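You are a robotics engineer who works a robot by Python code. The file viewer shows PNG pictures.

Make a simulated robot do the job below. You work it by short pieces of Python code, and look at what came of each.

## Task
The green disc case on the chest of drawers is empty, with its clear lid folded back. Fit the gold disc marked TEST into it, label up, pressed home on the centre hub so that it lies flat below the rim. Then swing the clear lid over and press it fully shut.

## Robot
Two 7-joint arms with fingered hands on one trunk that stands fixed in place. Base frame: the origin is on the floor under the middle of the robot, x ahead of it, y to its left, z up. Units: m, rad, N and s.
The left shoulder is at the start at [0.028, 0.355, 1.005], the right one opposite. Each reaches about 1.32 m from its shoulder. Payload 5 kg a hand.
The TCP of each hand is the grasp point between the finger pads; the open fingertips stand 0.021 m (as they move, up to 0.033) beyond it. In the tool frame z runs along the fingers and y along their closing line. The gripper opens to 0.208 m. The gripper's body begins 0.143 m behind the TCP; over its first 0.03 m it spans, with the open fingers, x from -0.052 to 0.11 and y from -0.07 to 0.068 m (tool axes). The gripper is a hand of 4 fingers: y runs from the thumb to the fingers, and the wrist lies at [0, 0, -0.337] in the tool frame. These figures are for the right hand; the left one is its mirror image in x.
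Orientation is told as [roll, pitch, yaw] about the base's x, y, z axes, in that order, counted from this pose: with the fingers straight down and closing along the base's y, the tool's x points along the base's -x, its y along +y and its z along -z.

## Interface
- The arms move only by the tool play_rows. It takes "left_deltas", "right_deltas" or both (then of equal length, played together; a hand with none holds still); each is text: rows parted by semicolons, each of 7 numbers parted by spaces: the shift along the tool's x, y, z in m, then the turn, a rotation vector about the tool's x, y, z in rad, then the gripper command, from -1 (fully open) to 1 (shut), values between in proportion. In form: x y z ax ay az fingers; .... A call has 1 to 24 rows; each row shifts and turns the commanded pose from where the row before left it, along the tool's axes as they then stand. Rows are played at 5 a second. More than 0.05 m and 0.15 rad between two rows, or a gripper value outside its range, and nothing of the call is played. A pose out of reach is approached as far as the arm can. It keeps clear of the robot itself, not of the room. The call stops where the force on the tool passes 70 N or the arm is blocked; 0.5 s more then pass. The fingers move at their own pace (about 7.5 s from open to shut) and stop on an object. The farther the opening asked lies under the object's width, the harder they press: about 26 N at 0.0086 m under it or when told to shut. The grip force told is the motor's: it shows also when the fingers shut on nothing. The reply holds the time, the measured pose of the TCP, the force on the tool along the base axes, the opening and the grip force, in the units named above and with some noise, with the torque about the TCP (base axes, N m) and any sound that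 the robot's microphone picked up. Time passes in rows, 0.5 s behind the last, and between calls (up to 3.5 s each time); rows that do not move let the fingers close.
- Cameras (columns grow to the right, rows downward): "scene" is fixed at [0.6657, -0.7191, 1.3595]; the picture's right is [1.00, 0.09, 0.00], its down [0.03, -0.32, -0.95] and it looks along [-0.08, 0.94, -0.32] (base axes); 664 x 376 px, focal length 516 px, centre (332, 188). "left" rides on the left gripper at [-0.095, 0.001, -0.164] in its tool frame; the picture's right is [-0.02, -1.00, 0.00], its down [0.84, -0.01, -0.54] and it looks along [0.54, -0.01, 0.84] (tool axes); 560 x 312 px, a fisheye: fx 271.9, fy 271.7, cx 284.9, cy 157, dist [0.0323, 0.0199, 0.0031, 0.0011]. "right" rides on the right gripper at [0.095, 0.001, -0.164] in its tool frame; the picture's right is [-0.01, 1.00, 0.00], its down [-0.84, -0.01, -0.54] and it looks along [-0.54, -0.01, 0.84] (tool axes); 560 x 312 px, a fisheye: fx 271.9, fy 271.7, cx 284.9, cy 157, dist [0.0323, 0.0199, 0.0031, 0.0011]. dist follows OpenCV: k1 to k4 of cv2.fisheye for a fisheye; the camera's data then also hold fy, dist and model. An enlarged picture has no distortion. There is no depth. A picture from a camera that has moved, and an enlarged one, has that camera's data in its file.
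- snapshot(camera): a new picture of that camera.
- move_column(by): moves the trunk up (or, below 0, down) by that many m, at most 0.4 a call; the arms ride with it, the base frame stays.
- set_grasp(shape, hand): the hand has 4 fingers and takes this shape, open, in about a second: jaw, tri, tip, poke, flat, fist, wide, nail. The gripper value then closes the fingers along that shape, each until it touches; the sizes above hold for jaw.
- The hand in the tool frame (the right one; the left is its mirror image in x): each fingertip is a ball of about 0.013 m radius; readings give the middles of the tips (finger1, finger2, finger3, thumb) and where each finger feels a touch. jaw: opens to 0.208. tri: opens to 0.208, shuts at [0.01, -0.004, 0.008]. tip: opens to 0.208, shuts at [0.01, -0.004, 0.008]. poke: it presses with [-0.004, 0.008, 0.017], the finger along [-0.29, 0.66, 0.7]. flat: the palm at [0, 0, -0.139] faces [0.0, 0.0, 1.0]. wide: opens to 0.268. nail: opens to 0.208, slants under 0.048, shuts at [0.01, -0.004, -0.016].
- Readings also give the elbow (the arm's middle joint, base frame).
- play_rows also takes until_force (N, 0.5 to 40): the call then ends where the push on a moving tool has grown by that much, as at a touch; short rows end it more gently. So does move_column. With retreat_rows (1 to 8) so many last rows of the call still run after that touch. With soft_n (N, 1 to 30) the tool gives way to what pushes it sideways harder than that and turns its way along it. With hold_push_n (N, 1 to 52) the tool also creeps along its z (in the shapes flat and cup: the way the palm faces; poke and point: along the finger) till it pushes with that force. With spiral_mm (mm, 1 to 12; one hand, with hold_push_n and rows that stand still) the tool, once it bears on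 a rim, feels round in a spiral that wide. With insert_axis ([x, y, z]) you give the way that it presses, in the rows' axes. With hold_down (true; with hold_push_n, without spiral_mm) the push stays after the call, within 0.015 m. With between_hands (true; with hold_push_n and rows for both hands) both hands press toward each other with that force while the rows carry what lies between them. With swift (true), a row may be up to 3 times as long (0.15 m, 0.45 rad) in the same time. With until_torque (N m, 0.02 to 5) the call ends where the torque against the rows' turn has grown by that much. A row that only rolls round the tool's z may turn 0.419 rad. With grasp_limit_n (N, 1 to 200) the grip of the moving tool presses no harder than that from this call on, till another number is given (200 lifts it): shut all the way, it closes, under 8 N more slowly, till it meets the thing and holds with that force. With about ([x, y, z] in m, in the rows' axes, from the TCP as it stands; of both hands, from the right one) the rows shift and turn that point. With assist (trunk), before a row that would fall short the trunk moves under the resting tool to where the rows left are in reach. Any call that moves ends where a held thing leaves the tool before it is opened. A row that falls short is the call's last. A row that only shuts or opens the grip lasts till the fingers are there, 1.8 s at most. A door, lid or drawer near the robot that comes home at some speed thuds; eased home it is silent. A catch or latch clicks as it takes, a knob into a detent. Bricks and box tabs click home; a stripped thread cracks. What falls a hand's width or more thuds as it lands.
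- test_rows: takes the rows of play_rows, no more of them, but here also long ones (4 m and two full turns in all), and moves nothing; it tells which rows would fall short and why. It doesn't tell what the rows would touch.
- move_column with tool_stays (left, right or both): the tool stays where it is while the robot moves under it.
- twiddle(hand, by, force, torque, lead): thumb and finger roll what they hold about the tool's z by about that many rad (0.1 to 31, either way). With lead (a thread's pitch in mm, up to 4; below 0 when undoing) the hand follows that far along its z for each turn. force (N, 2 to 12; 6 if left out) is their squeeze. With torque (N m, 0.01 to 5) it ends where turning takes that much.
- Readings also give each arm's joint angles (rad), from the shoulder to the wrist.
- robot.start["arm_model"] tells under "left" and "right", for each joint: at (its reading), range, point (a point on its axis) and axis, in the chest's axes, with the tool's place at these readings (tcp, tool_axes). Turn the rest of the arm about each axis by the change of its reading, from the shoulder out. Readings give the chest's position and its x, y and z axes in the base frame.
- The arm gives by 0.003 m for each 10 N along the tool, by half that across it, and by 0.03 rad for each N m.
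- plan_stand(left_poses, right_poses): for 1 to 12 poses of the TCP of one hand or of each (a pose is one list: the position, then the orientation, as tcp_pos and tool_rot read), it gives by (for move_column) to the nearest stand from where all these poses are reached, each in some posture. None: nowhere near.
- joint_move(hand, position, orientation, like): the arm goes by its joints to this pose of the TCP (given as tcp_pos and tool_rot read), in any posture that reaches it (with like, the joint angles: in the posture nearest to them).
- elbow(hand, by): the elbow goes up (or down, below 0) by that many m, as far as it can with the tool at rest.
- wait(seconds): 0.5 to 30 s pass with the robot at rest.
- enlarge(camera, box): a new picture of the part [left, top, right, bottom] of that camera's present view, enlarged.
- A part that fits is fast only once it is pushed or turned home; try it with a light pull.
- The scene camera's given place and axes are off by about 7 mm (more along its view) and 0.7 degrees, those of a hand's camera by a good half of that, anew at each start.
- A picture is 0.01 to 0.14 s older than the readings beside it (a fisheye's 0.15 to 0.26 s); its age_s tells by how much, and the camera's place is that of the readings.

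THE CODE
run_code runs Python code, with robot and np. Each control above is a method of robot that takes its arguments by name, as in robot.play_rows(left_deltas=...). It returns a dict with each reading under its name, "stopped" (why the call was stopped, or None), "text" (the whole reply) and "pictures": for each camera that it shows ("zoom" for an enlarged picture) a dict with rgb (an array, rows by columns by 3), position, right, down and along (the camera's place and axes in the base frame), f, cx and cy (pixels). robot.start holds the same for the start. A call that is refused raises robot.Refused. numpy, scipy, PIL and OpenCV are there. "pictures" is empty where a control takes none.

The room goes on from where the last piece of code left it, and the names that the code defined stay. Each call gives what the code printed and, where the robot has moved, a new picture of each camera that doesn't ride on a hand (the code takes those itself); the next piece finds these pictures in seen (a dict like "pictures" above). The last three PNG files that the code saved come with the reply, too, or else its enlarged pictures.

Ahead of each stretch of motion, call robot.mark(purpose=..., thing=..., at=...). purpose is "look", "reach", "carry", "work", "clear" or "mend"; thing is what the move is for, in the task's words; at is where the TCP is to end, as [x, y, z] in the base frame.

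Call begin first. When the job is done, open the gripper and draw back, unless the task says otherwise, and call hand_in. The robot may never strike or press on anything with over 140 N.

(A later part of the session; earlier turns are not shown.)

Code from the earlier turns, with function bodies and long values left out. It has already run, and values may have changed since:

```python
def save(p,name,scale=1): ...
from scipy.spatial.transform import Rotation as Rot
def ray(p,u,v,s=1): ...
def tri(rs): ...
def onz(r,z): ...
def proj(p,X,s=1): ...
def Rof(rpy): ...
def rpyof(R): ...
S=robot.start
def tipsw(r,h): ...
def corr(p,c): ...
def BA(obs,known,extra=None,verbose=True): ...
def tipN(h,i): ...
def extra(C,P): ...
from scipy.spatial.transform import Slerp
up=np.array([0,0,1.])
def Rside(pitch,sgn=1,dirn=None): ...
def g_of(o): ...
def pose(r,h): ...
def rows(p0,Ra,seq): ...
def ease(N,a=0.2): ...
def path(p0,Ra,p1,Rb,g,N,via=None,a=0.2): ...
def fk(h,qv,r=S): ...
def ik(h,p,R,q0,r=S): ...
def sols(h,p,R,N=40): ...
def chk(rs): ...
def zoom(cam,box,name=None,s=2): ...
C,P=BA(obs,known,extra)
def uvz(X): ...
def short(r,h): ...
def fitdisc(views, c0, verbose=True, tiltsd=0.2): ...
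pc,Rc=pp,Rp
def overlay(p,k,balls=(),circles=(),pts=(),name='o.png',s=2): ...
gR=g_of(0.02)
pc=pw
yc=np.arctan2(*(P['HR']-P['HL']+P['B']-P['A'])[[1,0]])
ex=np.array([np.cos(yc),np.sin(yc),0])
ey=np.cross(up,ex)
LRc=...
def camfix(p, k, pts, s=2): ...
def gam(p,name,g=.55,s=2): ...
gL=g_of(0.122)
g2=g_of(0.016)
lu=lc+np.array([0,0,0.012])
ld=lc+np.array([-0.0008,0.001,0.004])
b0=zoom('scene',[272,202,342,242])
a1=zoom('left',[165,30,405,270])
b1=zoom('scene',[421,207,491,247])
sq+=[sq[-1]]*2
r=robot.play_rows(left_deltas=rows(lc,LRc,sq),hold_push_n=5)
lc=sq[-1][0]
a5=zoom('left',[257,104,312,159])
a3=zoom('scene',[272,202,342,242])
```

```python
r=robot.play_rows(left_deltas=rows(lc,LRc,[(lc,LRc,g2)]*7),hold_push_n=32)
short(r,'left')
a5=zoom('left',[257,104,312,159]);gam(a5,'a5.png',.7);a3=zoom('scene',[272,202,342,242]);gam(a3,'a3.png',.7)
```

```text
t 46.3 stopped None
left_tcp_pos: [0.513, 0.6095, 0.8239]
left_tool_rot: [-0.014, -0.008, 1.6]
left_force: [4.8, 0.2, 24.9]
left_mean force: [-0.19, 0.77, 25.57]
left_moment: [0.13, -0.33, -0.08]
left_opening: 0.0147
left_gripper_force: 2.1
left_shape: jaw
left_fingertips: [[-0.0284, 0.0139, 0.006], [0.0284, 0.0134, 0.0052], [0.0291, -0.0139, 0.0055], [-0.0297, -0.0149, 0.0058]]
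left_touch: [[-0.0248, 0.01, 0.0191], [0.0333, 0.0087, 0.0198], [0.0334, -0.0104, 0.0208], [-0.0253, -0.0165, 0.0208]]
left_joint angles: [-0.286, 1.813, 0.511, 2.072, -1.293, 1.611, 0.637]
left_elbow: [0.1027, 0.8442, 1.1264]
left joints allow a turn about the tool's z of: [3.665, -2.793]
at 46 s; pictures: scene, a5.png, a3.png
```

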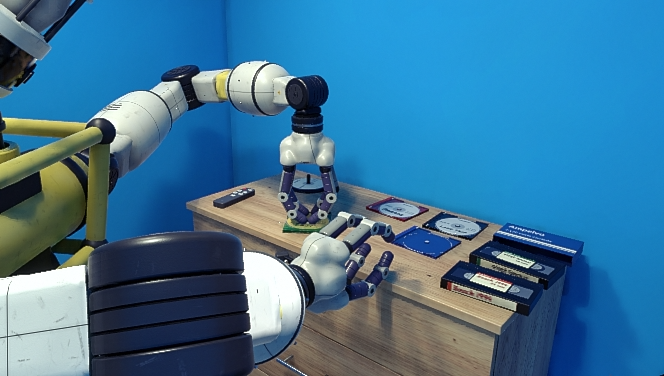

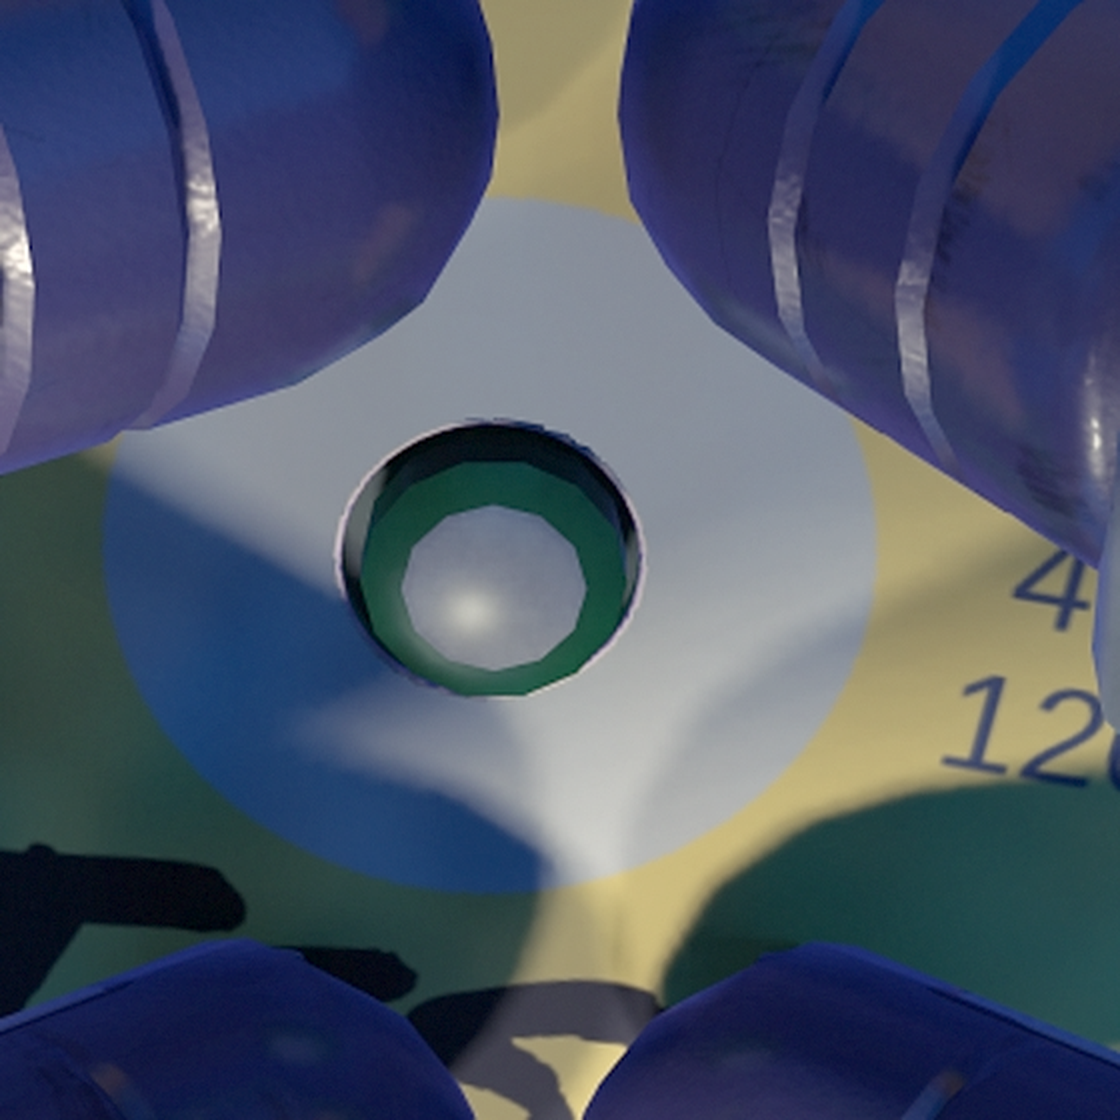

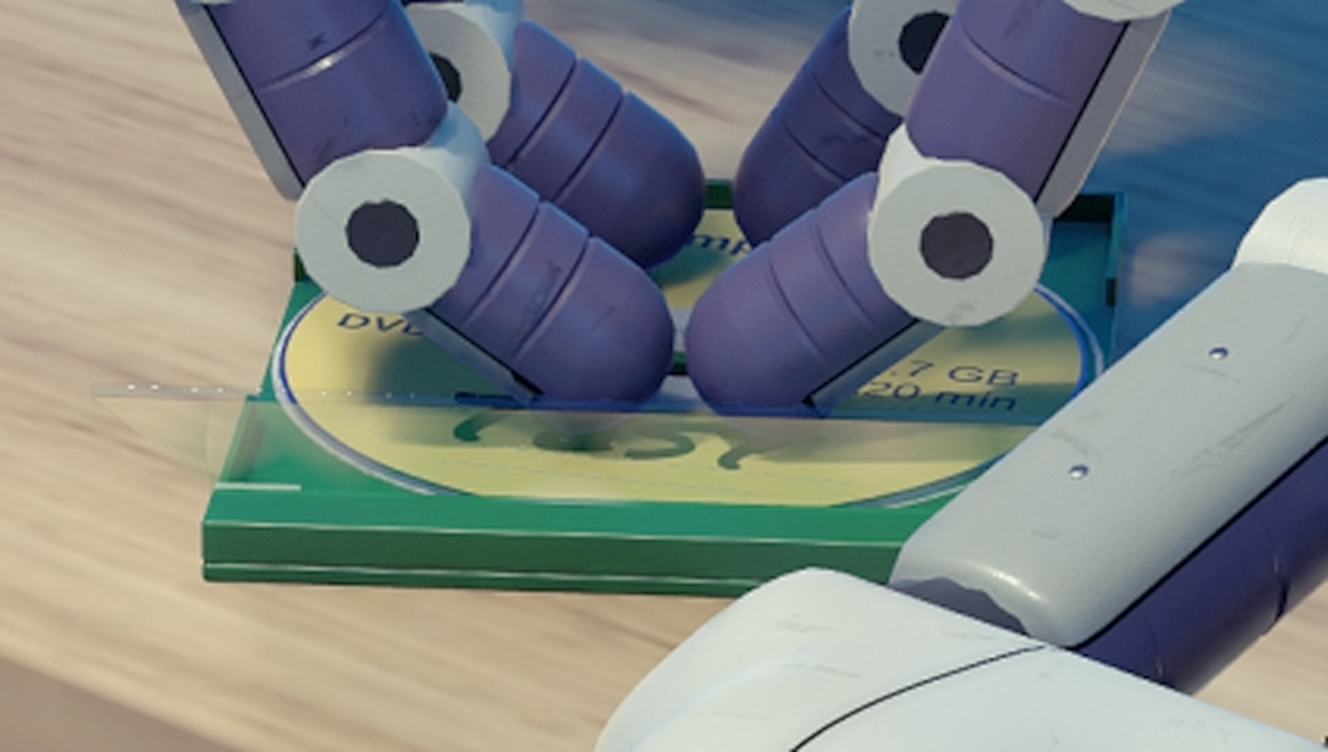

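```python
Hc=(P['HL']+P['HR'])/2; Le=(P['LL']+P['LR'])/2-Hc; Llid=np.hypot(Le@ey,Le[2]); phi0=np.arctan2(Le[2]-.001,Le@ey); print(Hc,Llid,np.degrees(phi0))
o3=0.036; g3=g_of(o3); offT=np.array([0.029,-o3/2-.013,.008])
def lidpose(phi,rho,off,pitch,psi):
    d=ey*np.cos(psi)+ex*np.sin(psi); R=Rside(pitch,1,d)
    b=Hc-0.028*ex+rho*(np.cos(phi)*ey+np.sin(phi)*up)+off*(-np.sin(phi)*ey+np.cos(phi)*up)
    return b-R@offT,R,g3
rad=np.radians
def arc(psi,pe=58,phis=np.linspace(151,6,20)):
    return [lidpose(rad(f),0.114,0.015,rad(35+(pe-35)*(151-f)/151),rad(psi)) for f in phis]
for psi in (0,10,20):
    A=arc(psi); pre=(A[0][0]-0.03*ey-0.002*up,A[0][1],g3)
    ap=path(pc,Rc,pre[0],pre[1],g3,16,via=pre[0]-0.10*ey+0.02*ex)
    qv=np.array(r['right_joint angles']);print('psi',psi,pre[0])
    for i,(a,B_,g) in enumerate(ap+A):
        qv,e=ik('right',a,B_,qv)
        if i%4==3: print('  ',i,qv.round(2),round(e,3),fk('right',qv)[2][3].round(2))
    print(robot.test_rows(right_deltas=rows(pc,Rc,ap[1::2]+A[1::2]))['text'].split('\n')[0])
for (a,B_,g),f in zip(A,np.linspace(151,6,20)):
    u_=a+B_@[.029,o3/2+.013,.008]-Hc; f=rad(f); print(round(np.degrees(f)),round(u_@(np.cos(f)*ey+np.sin(f)*up),3),round(u_@(-np.sin(f)*ey+np.cos(f)*up),3),end=' | ')
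```

```text
[0.514  0.5457 0.8101] 0.13088091773993826 151.573575206171
psi 0 [0.519  0.4201 0.8803]
   3 [ 1.92  0.14 -2.05  2.   -0.29 -0.76  2.18] 0.0 [ 0.52 -0.39  1.15]
   7 [ 2.05  0.11 -2.03  2.   -0.12 -0.46  2.1 ] 0.001 [ 0.5  -0.38  1.21]
   11 [ 2.18 -0.   -2.04  1.85  0.02 -0.09  2.08] 0.001 [ 0.46 -0.32  1.27]
   15 [ 2.24 -0.11 -2.06  1.68  0.06  0.16  2.09] 0.0 [ 0.44 -0.27  1.29]
   19 [ 2.35 -0.24 -2.08  1.51  0.11  0.3   2.19] 0.001 [ 0.4  -0.2   1.32]
   23 [ 2.43 -0.39 -2.1   1.29  0.12  0.48  2.31] 0.001 [ 0.35 -0.13  1.33]
   27 [ 1.98 -0.4  -1.6   1.1  -1.09  0.81  3.  ] 1.702 [ 0.45 -0.12  1.17]
   31 [ 1.92 -0.4  -1.61  1.13 -1.14  0.74  3.  ] 7.358 [ 0.46 -0.12  1.15]
   35 [ 1.81 -0.4  -1.61  1.15 -1.26  0.74  3.  ] 11.282 [ 0.47 -0.12  1.1 ]
right hand would fall short: row 12, 13, 14, 15, 16, 17, 18 (row 12: the arm would meet the robot's body; short by 0.004 m and 0.0 rad; no clear posture reaches the last pose from here; with assist the robot looks for a place from which the rows are in reach)
psi 10 [0.5207 0.4149 0.8803]
   3 [ 1.93  0.13 -2.05  2.01 -0.25 -0.8   2.17] 0.001 [ 0.52 -0.39  1.15]
   7 [ 2.06  0.09 -2.02  2.03 -0.01 -0.58  2.07] 0.001 [ 0.49 -0.37  1.22]
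   11 [ 2.23 -0.03 -2.05  1.92  0.22 -0.27  2.02] 0.001 [ 0.45 -0.31  1.29]
   15 [ 2.34 -0.14 -2.1   1.78  0.32 -0.03  2.02] 0.0 [ 0.41 -0.25  1.33]
   19 [ 2.49 -0.3  -2.14  1.61  0.42  0.15  2.12] 0.001 [ 0.35 -0.18  1.36]
   23 [ 2.51 -0.4  -2.11  1.39  0.02  0.34  2.59] 0.013 [ 0.32 -0.13  1.35]
   27 [ 2.25 -0.4  -1.87  1.19 -0.67  0.56  3.  ] 2.971 [ 0.4  -0.12  1.27]
   31 [ 2.06 -0.4  -1.77  1.14 -0.88  0.63  3.  ] 8.219 [ 0.44 -0.12  1.2 ]
   35 [ 1.91 -0.4  -1.71  1.13 -1.05  0.66  3.  ] 12.042 [ 0.46 -0.12  1.14]
right hand would fall short: row 13, 14, 15, 16, 17, 18 (row 13: the arm would meet the robot's body; short by 0.032 m and 0.035 rad; no clear posture reaches the last pose from here; with assist the robot looks for a place from which the rows are in reach)
psi 20 [0.5215 0.4096 0.8803]
   3 [ 1.93  0.12 -2.04  2.02 -0.21 -0.84  2.16] 0.001 [ 0.52 -0.38  1.15]
   7 [ 2.06  0.07 -2.01  2.06  0.09 -0.69  2.04] 0.001 [ 0.49 -0.36  1.22]
   11 [ 2.24 -0.05 -2.01  1.97  0.41 -0.45  1.94] 0.001 [ 0.45 -0.3   1.29]
   15 [ 2.39 -0.17 -2.07  1.85  0.62 -0.23  1.88] 0.001 [ 0.39 -0.24  1.34]
   19 [ 2.62 -0.35 -2.16  1.67  0.81  0.02  1.95] 0.002 [ 0.29 -0.15  1.39]
   23 [ 2.58 -0.4  -2.1   1.46 -0.24  0.25  3.  ] 0.977 [ 0.3  -0.13  1.37]
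   27 [ 2.41 -0.4  -2.01  1.3  -0.4   0.41  3.  ] 5.434 [ 0.36 -0.12  1.32]
   31 [ 2.21 -0.4  -1.92  1.21 -0.6   0.49  3.  ] 10.192 [ 0.41 -0.12  1.26]
   35 [ 2.03 -0.4  -1.86  1.16 -0.78  0.55  3.  ] 13.766 [ 0.45 -0.12  1.19]
right hand would fall short: row 12, 13, 14, 15, 16, 17, 18 (row 12: the arm would meet the robot's body; short by 0.005 m and 0.0 rad; no clear posture reaches the last pose from here; with assist the robot looks for a place from which the rows are in reach)
151 0.109 -0.046 | 143 0.116 -0.046 | 136 0.123 -0.045 | 128 0.13 -0.043 | 120 0.136 -0.041 | 113 0.142 -0.038 | 105 0.148 -0.035 | 98 0.154 -0.03 | 90 0.158 -0.026 | 82 0.163 -0.02 | 75 0.166 -0.015 | 67 0.169 -0.008 | 59 0.171 -0.002 | 52 0.173 0.004 | 44 0.174 0.011 | 37 0.174 0.018 | 29 0.173 0.025 | 21 0.171 0.031 | 14 0.169 0.037 | 6 0.166 0.043 |
at 46 s; pictures: scene
```

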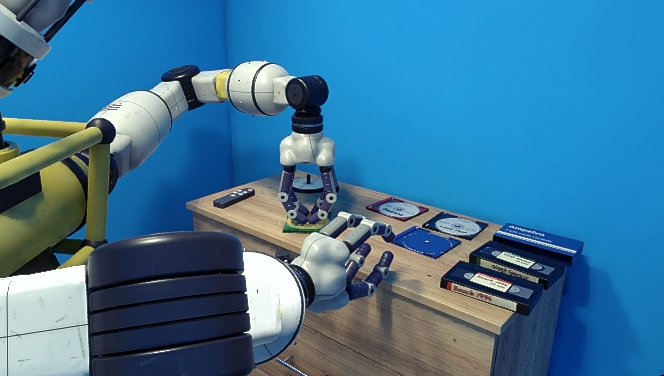

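```python
o4=0.07; g4=g_of(o4); RQ=Rof([-0.002,-0.003,yc]); offB=np.array([0,-o4/2-.013,.008])
def tcp_ball(e,z): return Hc+e*ey+z*up-RQ@offB
def tcp_lid(phi,rho,off=0.0145):
    f=rad(phi); return tcp_ball(rho*np.cos(f)-off*np.sin(f),rho*np.sin(f)+off*np.cos(f))
lnow=np.array([0.5115,0.6095,0.819])  # commanded pose is a few mm below the measured one while pressing
pre=tcp_ball(-0.143,0.062)
K=[lnow,lnow+0.13*up,pre+0.085*up-0.02*ey,pre]
N=20; ss=ease(N); sl=Slerp([0,1],Rot.from_matrix([LRc,RQ])); ap=[]
for i,s in enumerate(np.clip(ss,0,1)):
    a=(1-s)**3*K[0]+3*s*(1-s)**2*K[1]+3*s*s*(1-s)*K[2]+s**3*K[3]; w=np.clip((i-1)/15,0,1); w=0.5*w+0.5*w*w*(3-2*w)
    B_=sl(w).as_matrix(); ap.append((a,B_,g2 if i<3 else g4))
    o=min(o4,.016+max(0,i-3)*.0055); dm=9
    for sx in (-1,1):
        for sy in (-1,1):
            u_=a+B_@[sx*.029,sy*(o/2+.013),.008]-Hc; v=np.array([u_@ey,u_[2]]); e_=np.array([np.cos(phi0),np.sin(phi0)]); dm=min(dm,np.linalg.norm(v-np.clip(v@e_,0,Llid)*e_))
    print(i,a,round(dm-.016,3))
ll=rows(lnow,LRc,ap);print(chk(ll))
pr=np.array([0.70,0.19,0.87]); rr=rows(pc,Rc,[(a,B_,gR if i<4 else -1) for i,(a,B_,g) in enumerate(path(pc,Rc,pr,Rc,-1,N))])
print(robot.test_rows(left_deltas=ll,right_deltas=rr)['text'])
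A=[(tcp_lid(f,.115),RQ,g4) for f in np.linspace(152,0,10)]
print(robot.test_rows(left_deltas=rows(lnow,LRc,ap[1::2]+A))['text'])
qv=np.array(r['left_joint angles'])
for i,(a,B_,g) in enumerate(ap[1::2]+A):
    qv,e=ik('left',a,B_,qv)
    if i%2: print(qv.round(2),round(e,3))
```

```text
0 [0.5115 0.6095 0.822 ] 0.019
1 [0.5115 0.609  0.8309] 0.021
2 [0.5116 0.607  0.8447] 0.025
3 [0.5118 0.6019 0.8624] 0.035
4 [0.5121 0.5931 0.8802] 0.045
5 [0.5125 0.5819 0.8953] 0.052
6 [0.5129 0.5687 0.9079] 0.055
7 [0.5134 0.554  0.9179] 0.056
8 [0.514  0.5385 0.9253] 0.053
9 [0.5145 0.5227 0.9301] 0.049
10 [0.515  0.5071 0.9325] 0.043
11 [0.5156 0.4922 0.9324] 0.037
12 [0.516  0.4788 0.9297] 0.034
13 [0.5164 0.4672 0.9246] 0.029
14 [0.5168 0.458  0.9171] 0.024
15 [0.517  0.4519 0.9072] 0.021
16 [0.5171 0.4494 0.8965] 0.017
17 [0.5171 0.4495 0.8877] 0.014
18 [0.517  0.4504 0.882 ] 0.012
19 [0.517  0.4508 0.88  ] 0.012
(20, np.float64(0.0198), np.float64(0.131))
every row is in reach
left fingertips at the last pose, as now bent (base frame): [[0.544, 0.465, 0.869], [0.486, 0.462, 0.87], [0.487, 0.435, 0.869], [0.546, 0.436, 0.869]]
right fingertips at the last pose, as now bent (base frame): [[0.681, 0.213, 0.894], [0.729, 0.181, 0.894], [0.728, 0.18, 0.848], [0.681, 0.213, 0.849]]
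every row is in reach
left fingertips at the last pose, as now bent (base frame): [[0.536, 0.723, 0.821], [0.478, 0.72, 0.822], [0.479, 0.693, 0.821], [0.538, 0.694, 0.821]]
[-0.25  1.86  0.53  2.05 -1.22  1.64  0.49] 0.001
[-0.28  1.97  0.62  2.04 -1.1   1.64  0.11] 0.001
[-0.35  2.06  0.72  2.06 -1.04  1.59 -0.31] 0.001
[-0.42  2.11  0.77  2.1  -1.04  1.52 -0.64] 0.001
[-0.44  2.1   0.74  2.13 -1.07  1.48 -0.69] 0.0
[-0.37  2.02  0.68  2.1  -1.1   1.55 -0.77] 0.0
[-0.28  1.96  0.65  2.02 -1.1   1.67 -0.88] 0.0
[-0.22  1.87  0.6   1.95 -1.16  1.75 -0.99] 0.0
[-0.18  1.77  0.53  1.92 -1.27  1.8  -1.08] 0.0
[-0.17  1.67  0.47  1.94 -1.38  1.78 -1.12] 0.0
at 46 s; pictures: scene
```

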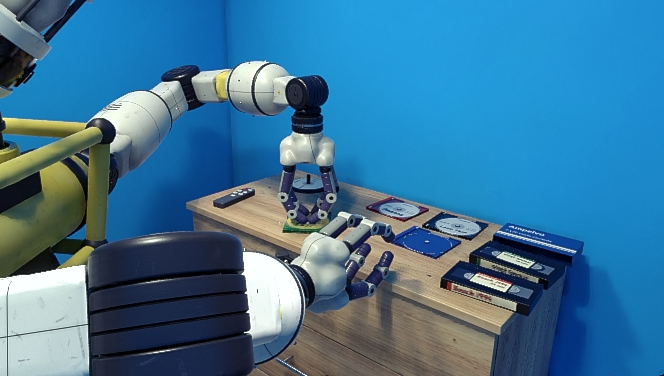

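```python
l00=np.array([0.5103,0.6082,0.8145])
ap2=[(np.array([0.5105,0.6085,0.820]),LRc,g2)]+[(a+up*max(0,0.006-0.002*i),B_,g) for i,(a,B_,g) in enumerate(ap)]+[ap[-1]]
ll=rows(l00,LRc,ap2)
sr=[(a,B_,gR if i<4 else g_of(0.08)) for i,(a,B_,g) in enumerate(path(pc,Rc,pr,Rc,-1,14))]; sr+=[sr[-1]]*8
robot.mark(purpose='reach',thing='clear lid',at=pre.tolist())
r=robot.play_rows(left_deltas=ll,right_deltas=rows(pc,Rc,sr)); lc,LRc=pre,RQ; pc=pr
short(r,'both');print(lc)
l2=robot.snapshot(camera='left')['pictures']['left'];gam(l2,'l.png',.8)
a1=zoom('left',[150,20,430,300]);gam(a1,'a1.png',.8);a3=zoom('scene',[255,180,365,242]);gam(a3,'a3.png',.7)
```

```text
t 50.9 stopped None
left_tcp_pos: [0.5169, 0.452, 0.8797]
left_tool_rot: [-0.003, 0.002, 0.032]
left_force: [-0.4, 0.3, 0.4]
left_moment: [-0.01, 0.03, 0.02]
left_opening: 0.0689
left_gripper_force: 0.1
left_shape: jaw
left_fingertips: [[-0.0291, 0.0469, 0.0076], [0.0289, 0.0473, 0.0094], [0.0289, -0.0474, 0.0095], [-0.0297, -0.0477, 0.0087]]
left_joint angles: [-0.489, 2.075, 0.799, 2.128, -1.089, 1.513, -0.679]
left_elbow: [0.185, 0.7901, 1.2251]
right_tcp_pos: [0.7003, 0.1903, 0.871]
right_tool_rot: [1.565, -0.002, -0.616]
right_force: [0.2, 0.2, -0.5]
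right_moment: [0.01, -0.04, 0.01]
right_opening: 0.0798
right_gripper_force: 0.2
right_shape: jaw
right_fingertips: [[0.029, 0.0526, 0.0096], [-0.0291, 0.0536, 0.0091], [-0.0289, -0.052, 0.0079], [0.0288, -0.0539, 0.0074]]
right_joint angles: [1.895, 0.311, -2.168, 2.072, -0.531, -0.88, 2.339]
right_elbow: [0.5094, -0.481, 1.1267]
left joints allow a turn about the tool's z of: [2.443, -4.014]
right joints allow a turn about the tool's z of: [3.491, -5.76]
[0.517  0.4508 0.88  ]
at 51 s; pictures: scene, l.png, a1.png, a3.png
```

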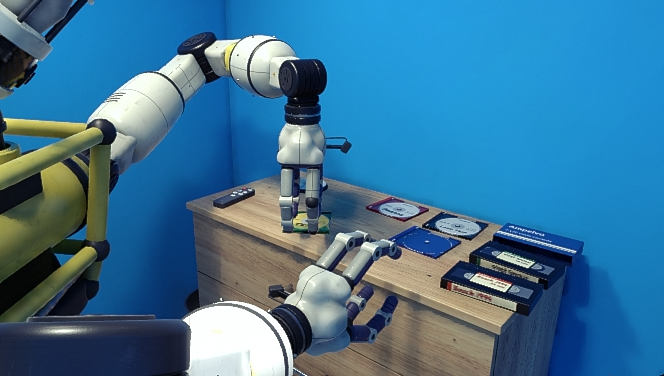

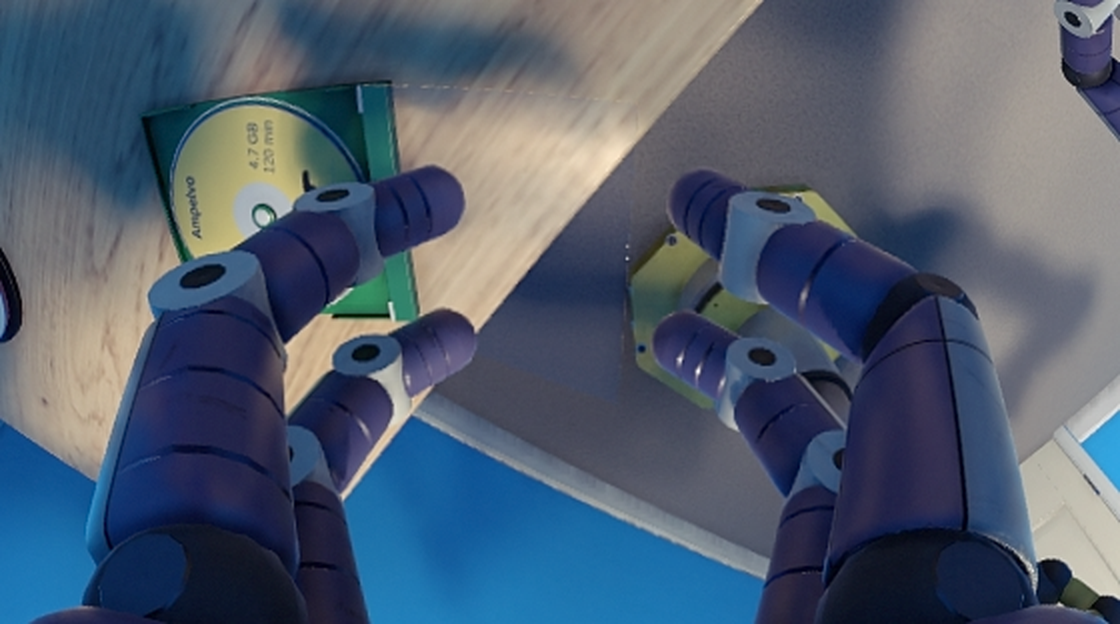

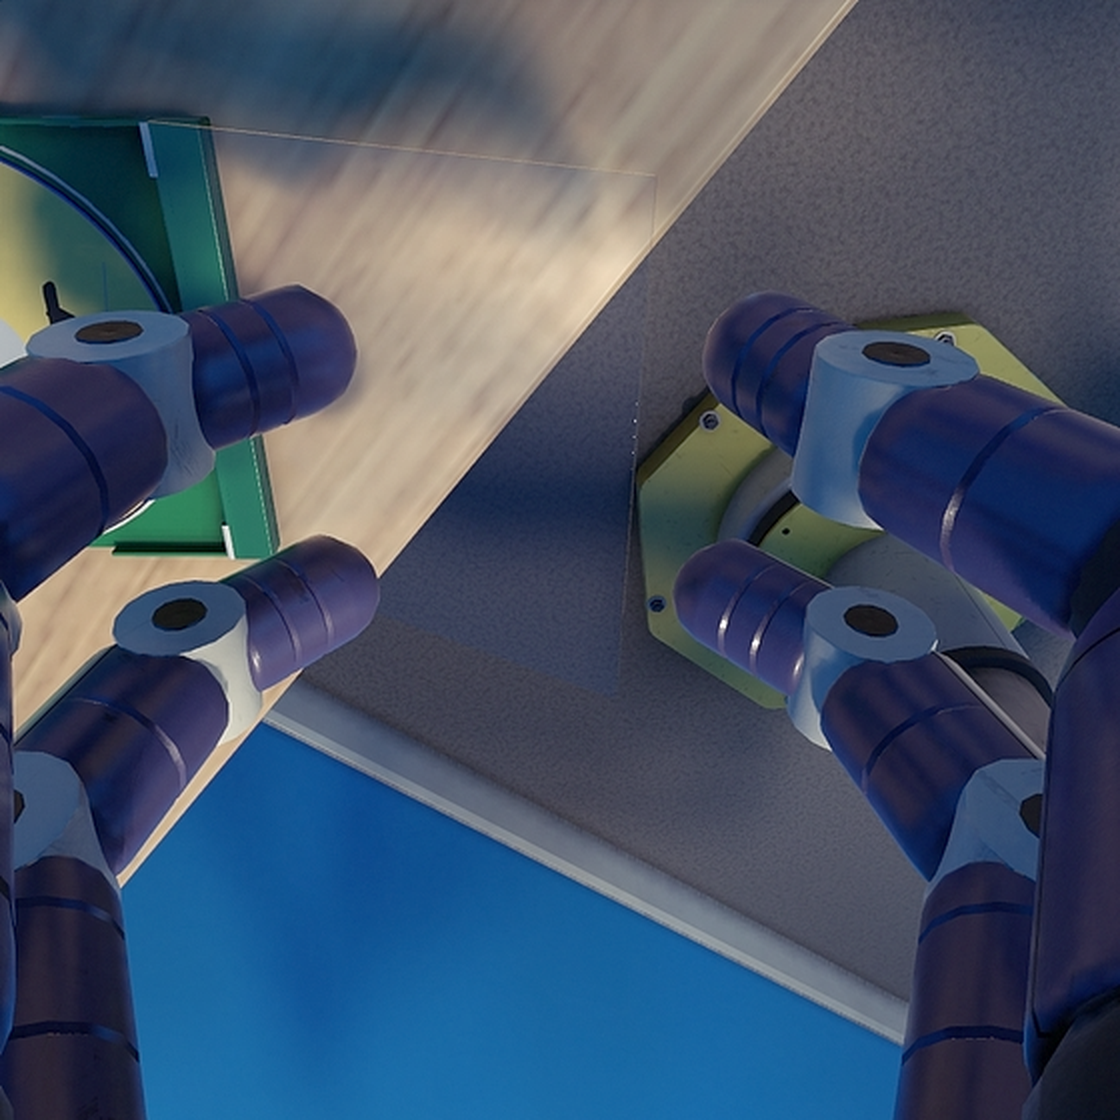

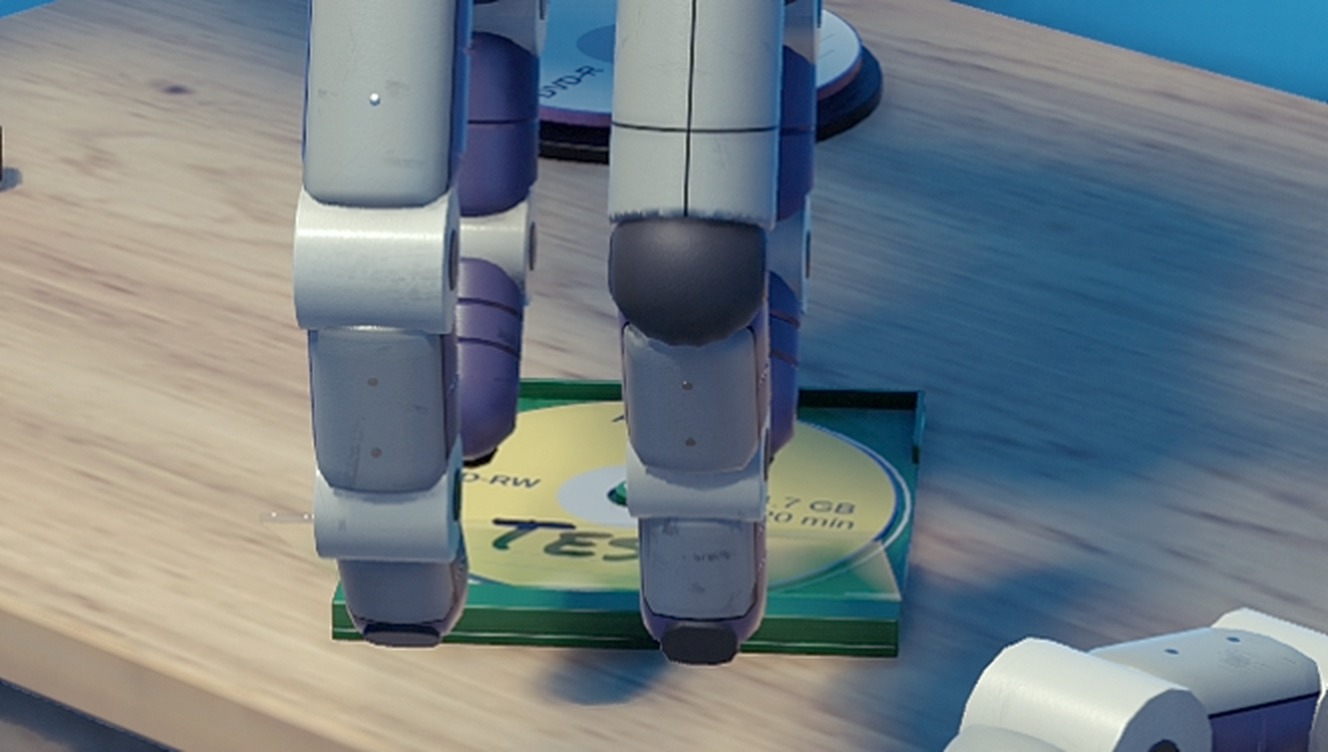

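```python
def rho_of(f): return np.interp(f,[0,20,50,130,152],[.116,.112,.099,.118,.119])
sq=[(tcp_ball(*e),RQ,g4) for e in ((-0.142,0.057),(-0.138,0.048),(-0.128,0.041),(-0.118,0.041))]+[(tcp_lid(f,rho_of(f)),RQ,g4) for f in (150,146,141,135,129,123,117,111,105,99,93,88,85)]
robot.mark(purpose='work',thing='clear lid',at=sq[-1][0].tolist())
r=robot.play_rows(left_deltas=rows(lc,LRc,sq)); lc=sq[-1][0]
short(r,'left');print(lc)
a1=zoom('left',[150,0,430,280]);gam(a1,'a1.png',.8);a3=zoom('scene',[235,155,385,242]);gam(a3,'a3.png',.7)
print([(k,proj(corr(a3,C['s']),P[k],2).round(),proj(corr(a1,C['l']),P[k],2).round()) for k in ('A','B','SL','SR')])
```

```text
t 54.7 stopped None
left_tcp_pos: [0.5123, 0.5888, 0.9255]
left_tool_rot: [-0.007, 0.0, 0.033]
left_force: [-0.4, -0.4, -0.4]
left_moment: [-0.01, 0.0, 0.01]
left_opening: 0.0694
left_gripper_force: 0.0
left_shape: jaw
left_fingertips: [[-0.0291, 0.0469, 0.0076], [0.0289, 0.0473, 0.0094], [0.029, -0.0474, 0.0092], [-0.0297, -0.0477, 0.0087]]
left_joint angles: [-0.365, 1.871, 0.77, 1.991, -1.161, 1.761, -0.908]
left_elbow: [0.121, 0.8375, 1.1553]
left joints allow a turn about the tool's z of: [2.094, -4.363]
[0.5126 0.5886 0.9262]
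[('A', array([483., 483.]), array([292., 586.])), ('B', array([849., 494.]), array([236., 204.])), ('SL', array([426., 646.]), array([687., 591.])), ('SR', array([831., 658.]), array([730., 210.]))]
at 55 s; pictures: scene, a1.png, a3.png
```

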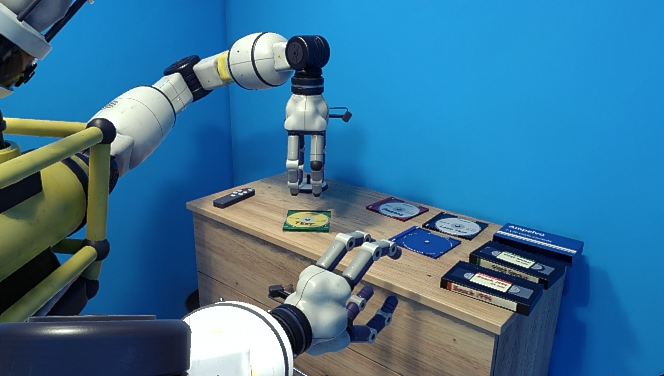

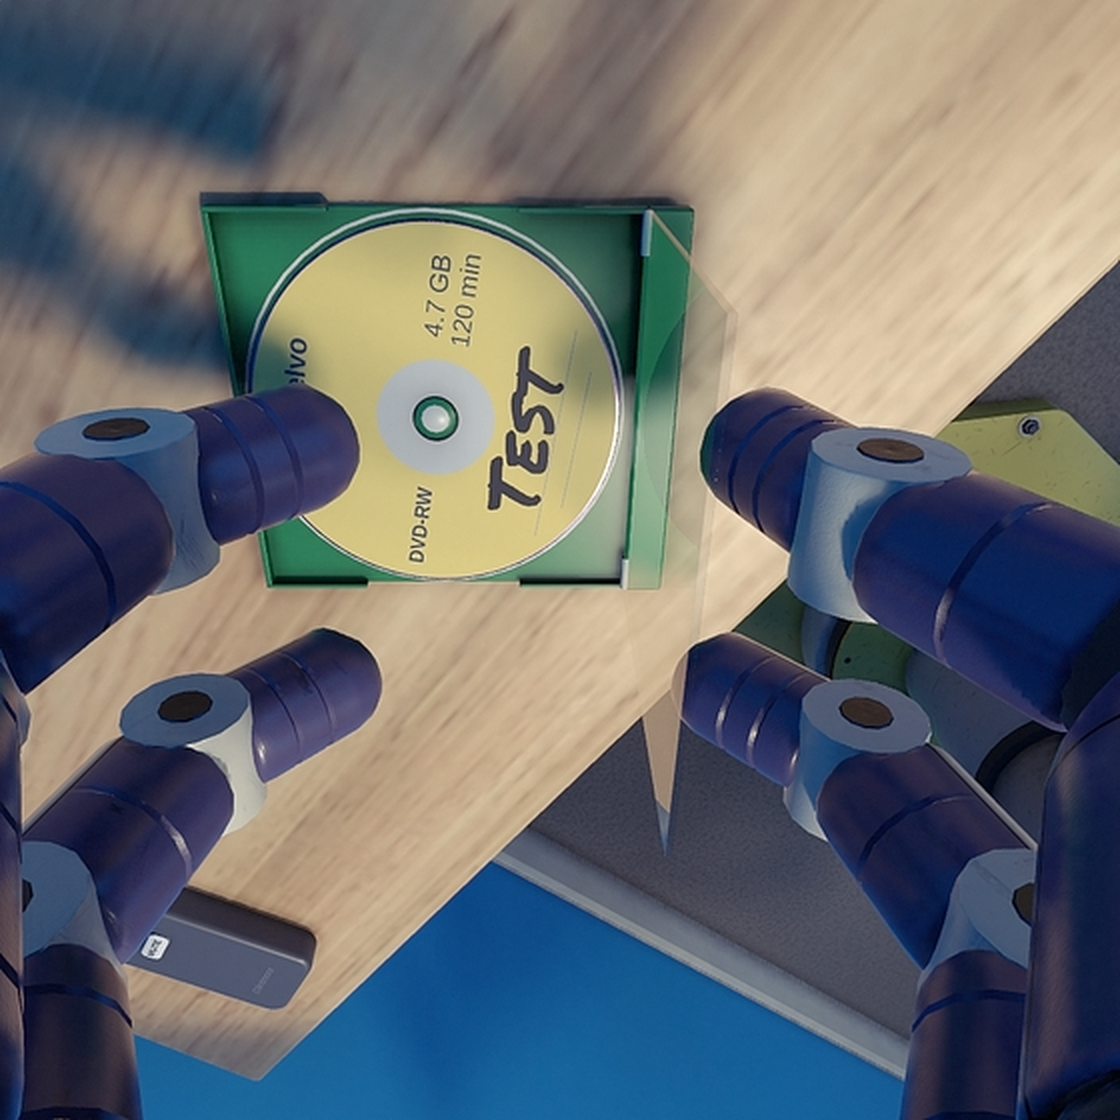

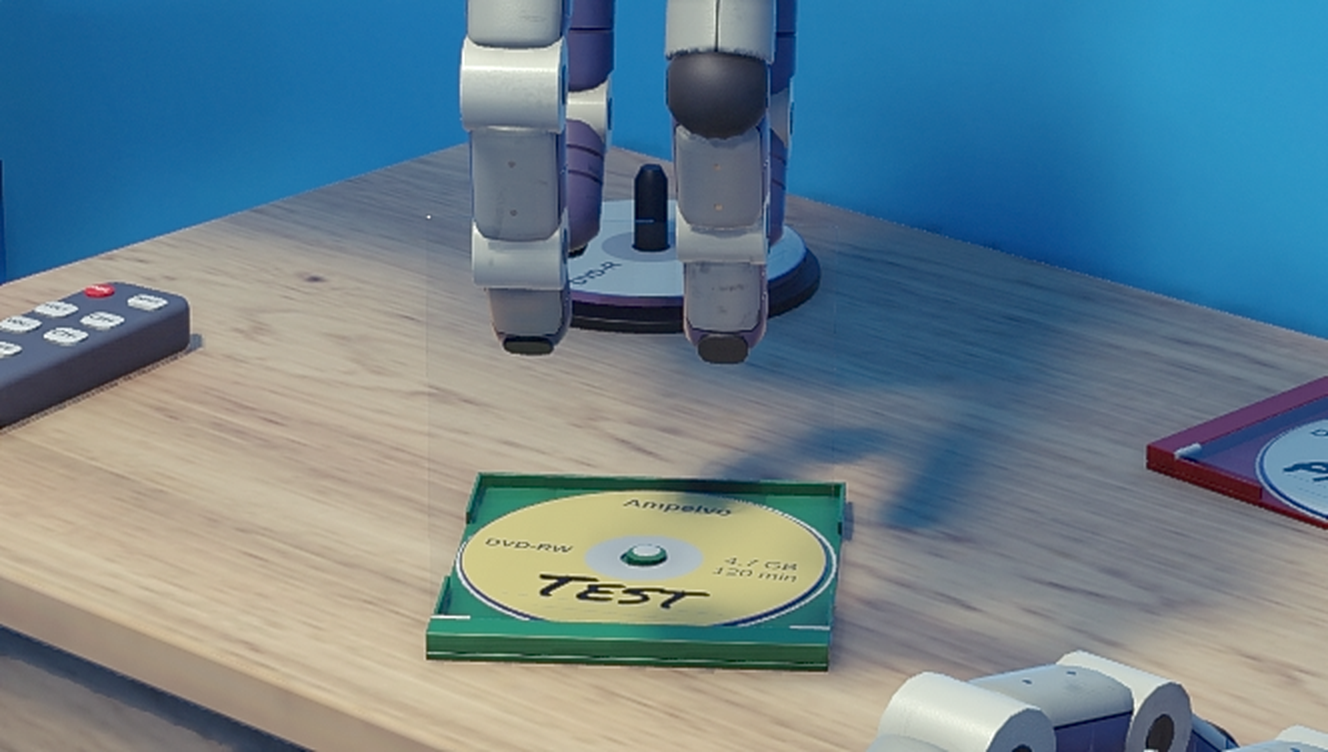

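```python
q=corr(a1,C['l'])
sh=[onz(ray(q,*uv,2),P[k][2])-P[k] for k,uv in dict(A=(267,587),B=(201,207),SL=(660,588),SR=(694,210)).items()];print(np.array(sh))
Hc0=(P['HL']+P['HR'])/2; Hc=Hc0+(np.mean(sh,0)@ey)*ey
b=lc+RQ@offB-Hc; print(b@ey,b[2])
def rho_of(f): return np.interp(f,[0,10,30,45,90],[.114,.108,.094,.094,.107])
def off_of(f): return np.interp(f,[0,30,60,90],[.0165,.015,.0135,.0135])
sq=[(tcp_lid(f,rho_of(f),off_of(f)),RQ,g4) for f in (87,82,76,70,64,58,52,46,40,34,28,23,18,14,11,9,9)]
robot.mark(purpose='work',thing='clear lid',at=sq[-1][0].tolist())
r=robot.play_rows(left_deltas=rows(lc,LRc,sq)); lc=sq[-1][0]
short(r,'left');print(lc)
a1=zoom('left',[250,10,530,290]);gam(a1,'a1.png',.8);a3=zoom('scene',[255,180,365,242]);gam(a3,'a3.png',.7)
print([(k,proj(corr(a3,C['s']),P[k]+Hc-Hc0,2).round(),proj(corr(a1,C['l']),P[k]+Hc-Hc0,2).round()) for k in ('A','B','SL','SR')])
```

```text
[[-0.0009  0.0091  0.    ]
 [-0.0011  0.0101  0.    ]
 [ 0.0008  0.0097  0.    ]
 [-0.0004  0.0103  0.    ]]
-0.014895169339193326 0.10816790180881153
t 58.3 stopped None
left_tcp_pos: [0.5097, 0.7078, 0.8502]
left_tool_rot: [-0.005, 0.002, 0.035]
left_force: [-0.4, 0.1, 0.2]
left_moment: [-0.01, 0.0, 0.01]
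left_opening: 0.0694
left_gripper_force: 0.0
left_shape: jaw
left_fingertips: [[-0.0291, 0.0469, 0.0076], [0.0289, 0.0473, 0.0094], [0.029, -0.0474, 0.0092], [-0.0297, -0.0477, 0.0087]]
left_joint angles: [-0.328, 1.663, 0.67, 1.918, -1.374, 1.827, -1.117]
left_elbow: [0.08, 0.8618, 1.0603]
left joints allow a turn about the tool's z of: [1.745, -4.014]
[0.5088 0.7082 0.8509]
[('A', array([415., 359.]), array([179., 656.])), ('B', array([925., 375.]), array([208., 275.])), ('SL', array([338., 585.]), array([584., 661.])), ('SR', array([900., 602.]), array([748., 281.]))]
at 58 s; pictures: scene, a1.png, a3.png
```

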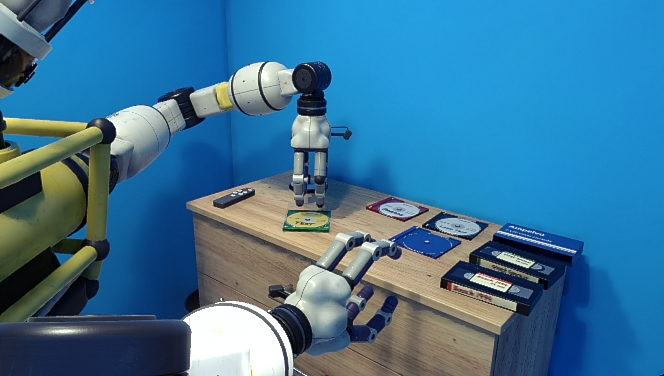

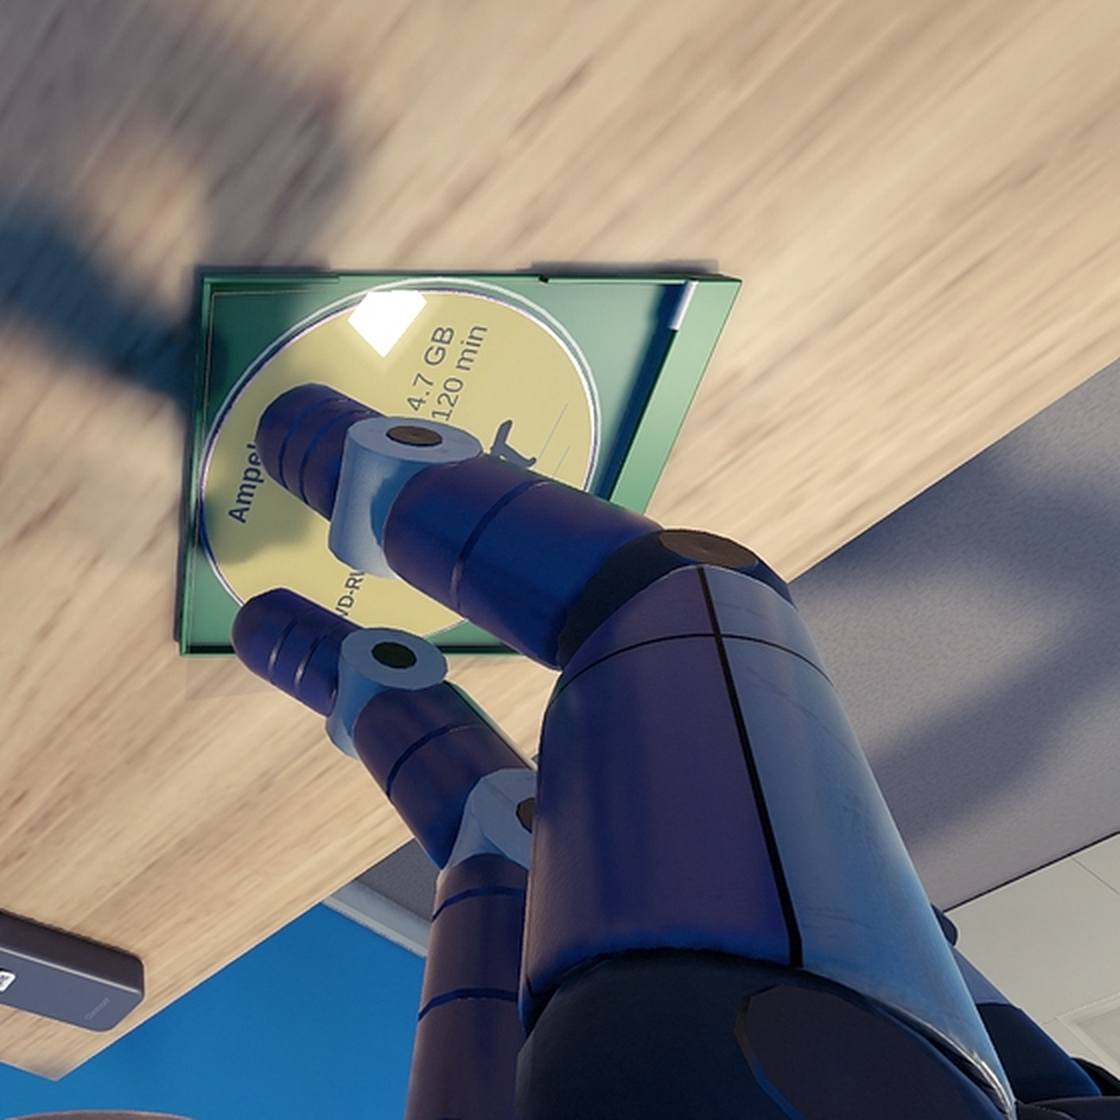

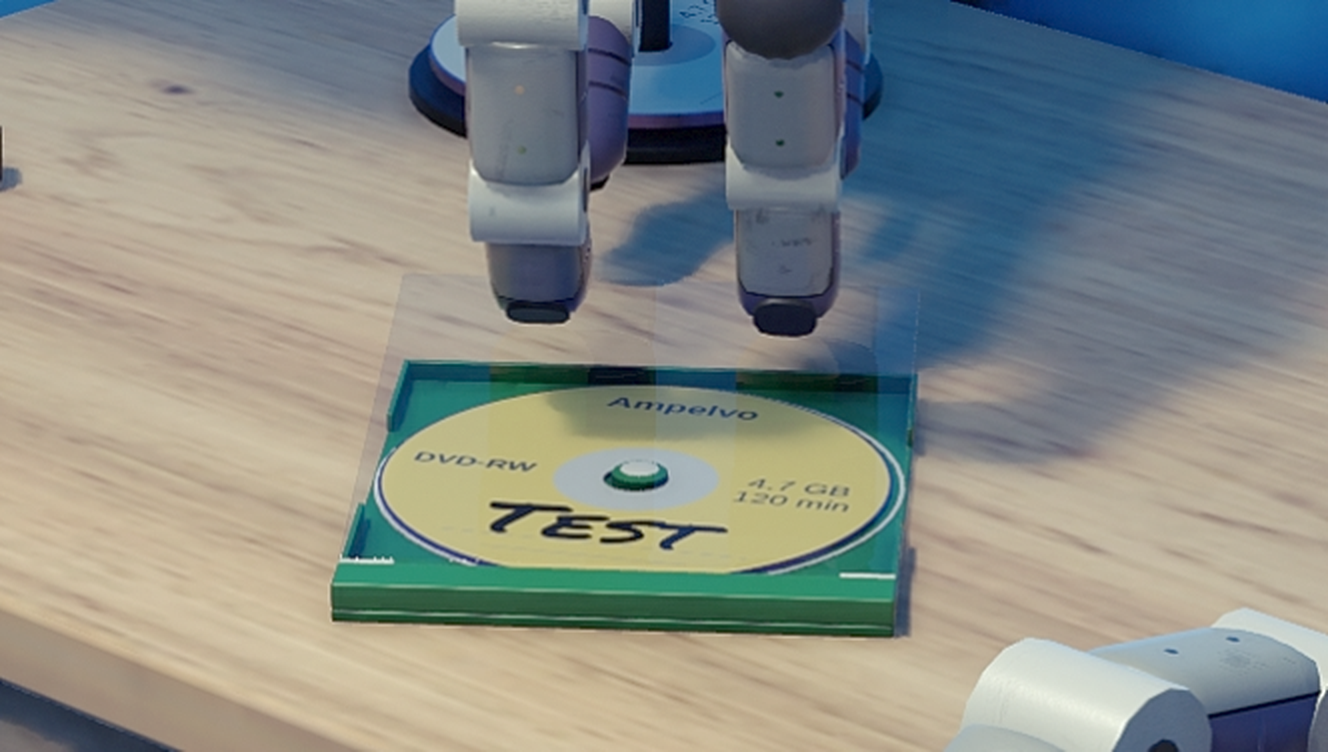

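```python
lt=tcp_lid(0.5,0.118,0.0165)
sq=path(lc,LRc,lt,LRc,g4,6)
robot.mark(purpose='work',thing='clear lid',at=(lt-0.003*up).tolist())
r=robot.play_rows(left_deltas=rows(lc,LRc,sq)); lc=lt
short(r,'left');print(lc)
b0=zoom('scene',[272,200,342,240]);gam(b0,'b0.png',.7)
r=robot.play_rows(left_deltas=rows(lc,LRc,[(lc,LRc,g4)]*7),hold_push_n=15)
short(r,'left')
a1=zoom('left',[280,20,480,220]);gam(a1,'a1.png',.8);a3=zoom('scene',[272,200,342,240]);gam(a3,'a3.png',.7)
```

```text
t 59.8 stopped None
left_tcp_pos: [0.507, 0.7217, 0.8355]
left_tool_rot: [-0.005, 0.002, 0.035]
left_force: [-0.8, 0.4, 0.0]
left_moment: [0.02, 0.04, 0.02]
left_opening: 0.0694
left_gripper_force: 0.0
left_shape: jaw
left_fingertips: [[-0.0291, 0.0469, 0.0076], [0.0289, 0.0473, 0.0094], [0.029, -0.0474, 0.0092], [-0.0297, -0.0477, 0.0087]]
left_joint angles: [-0.328, 1.634, 0.656, 1.911, -1.407, 1.827, -1.143]
left_elbow: [0.0744, 0.8603, 1.0475]
left joints allow a turn about the tool's z of: [1.745, -4.014]
heard: click
[0.5083 0.7213 0.8356]
t 61.6 stopped None
left_tcp_pos: [0.5081, 0.7214, 0.8317]
left_tool_rot: [-0.023, 0.004, 0.032]
left_force: [-0.7, 2.1, 15.5]
left_mean force: [-0.46, 0.68, 12.36]
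left_moment: [-0.74, 0.23, -0.02]
left_opening: 0.0702
left_gripper_force: 0.0
left_shape: jaw
left_fingertips: [[-0.0291, 0.0469, 0.0076], [0.0289, 0.0473, 0.0094], [0.0283, -0.0465, 0.0079], [-0.0299, -0.0484, 0.0084]]
left_touch: [-, -, [0.027, -0.0451, 0.0233], [-0.0342, -0.0534, 0.0228]]
left_joint angles: [-0.33, 1.63, 0.651, 1.901, -1.395, 1.819, -1.152]
left_elbow: [0.0762, 0.8634, 1.0456]
left joints allow a turn about the tool's z of: [1.745, -4.014]
at 62 s; pictures: scene, b0.png, a1.png, a3.png
```

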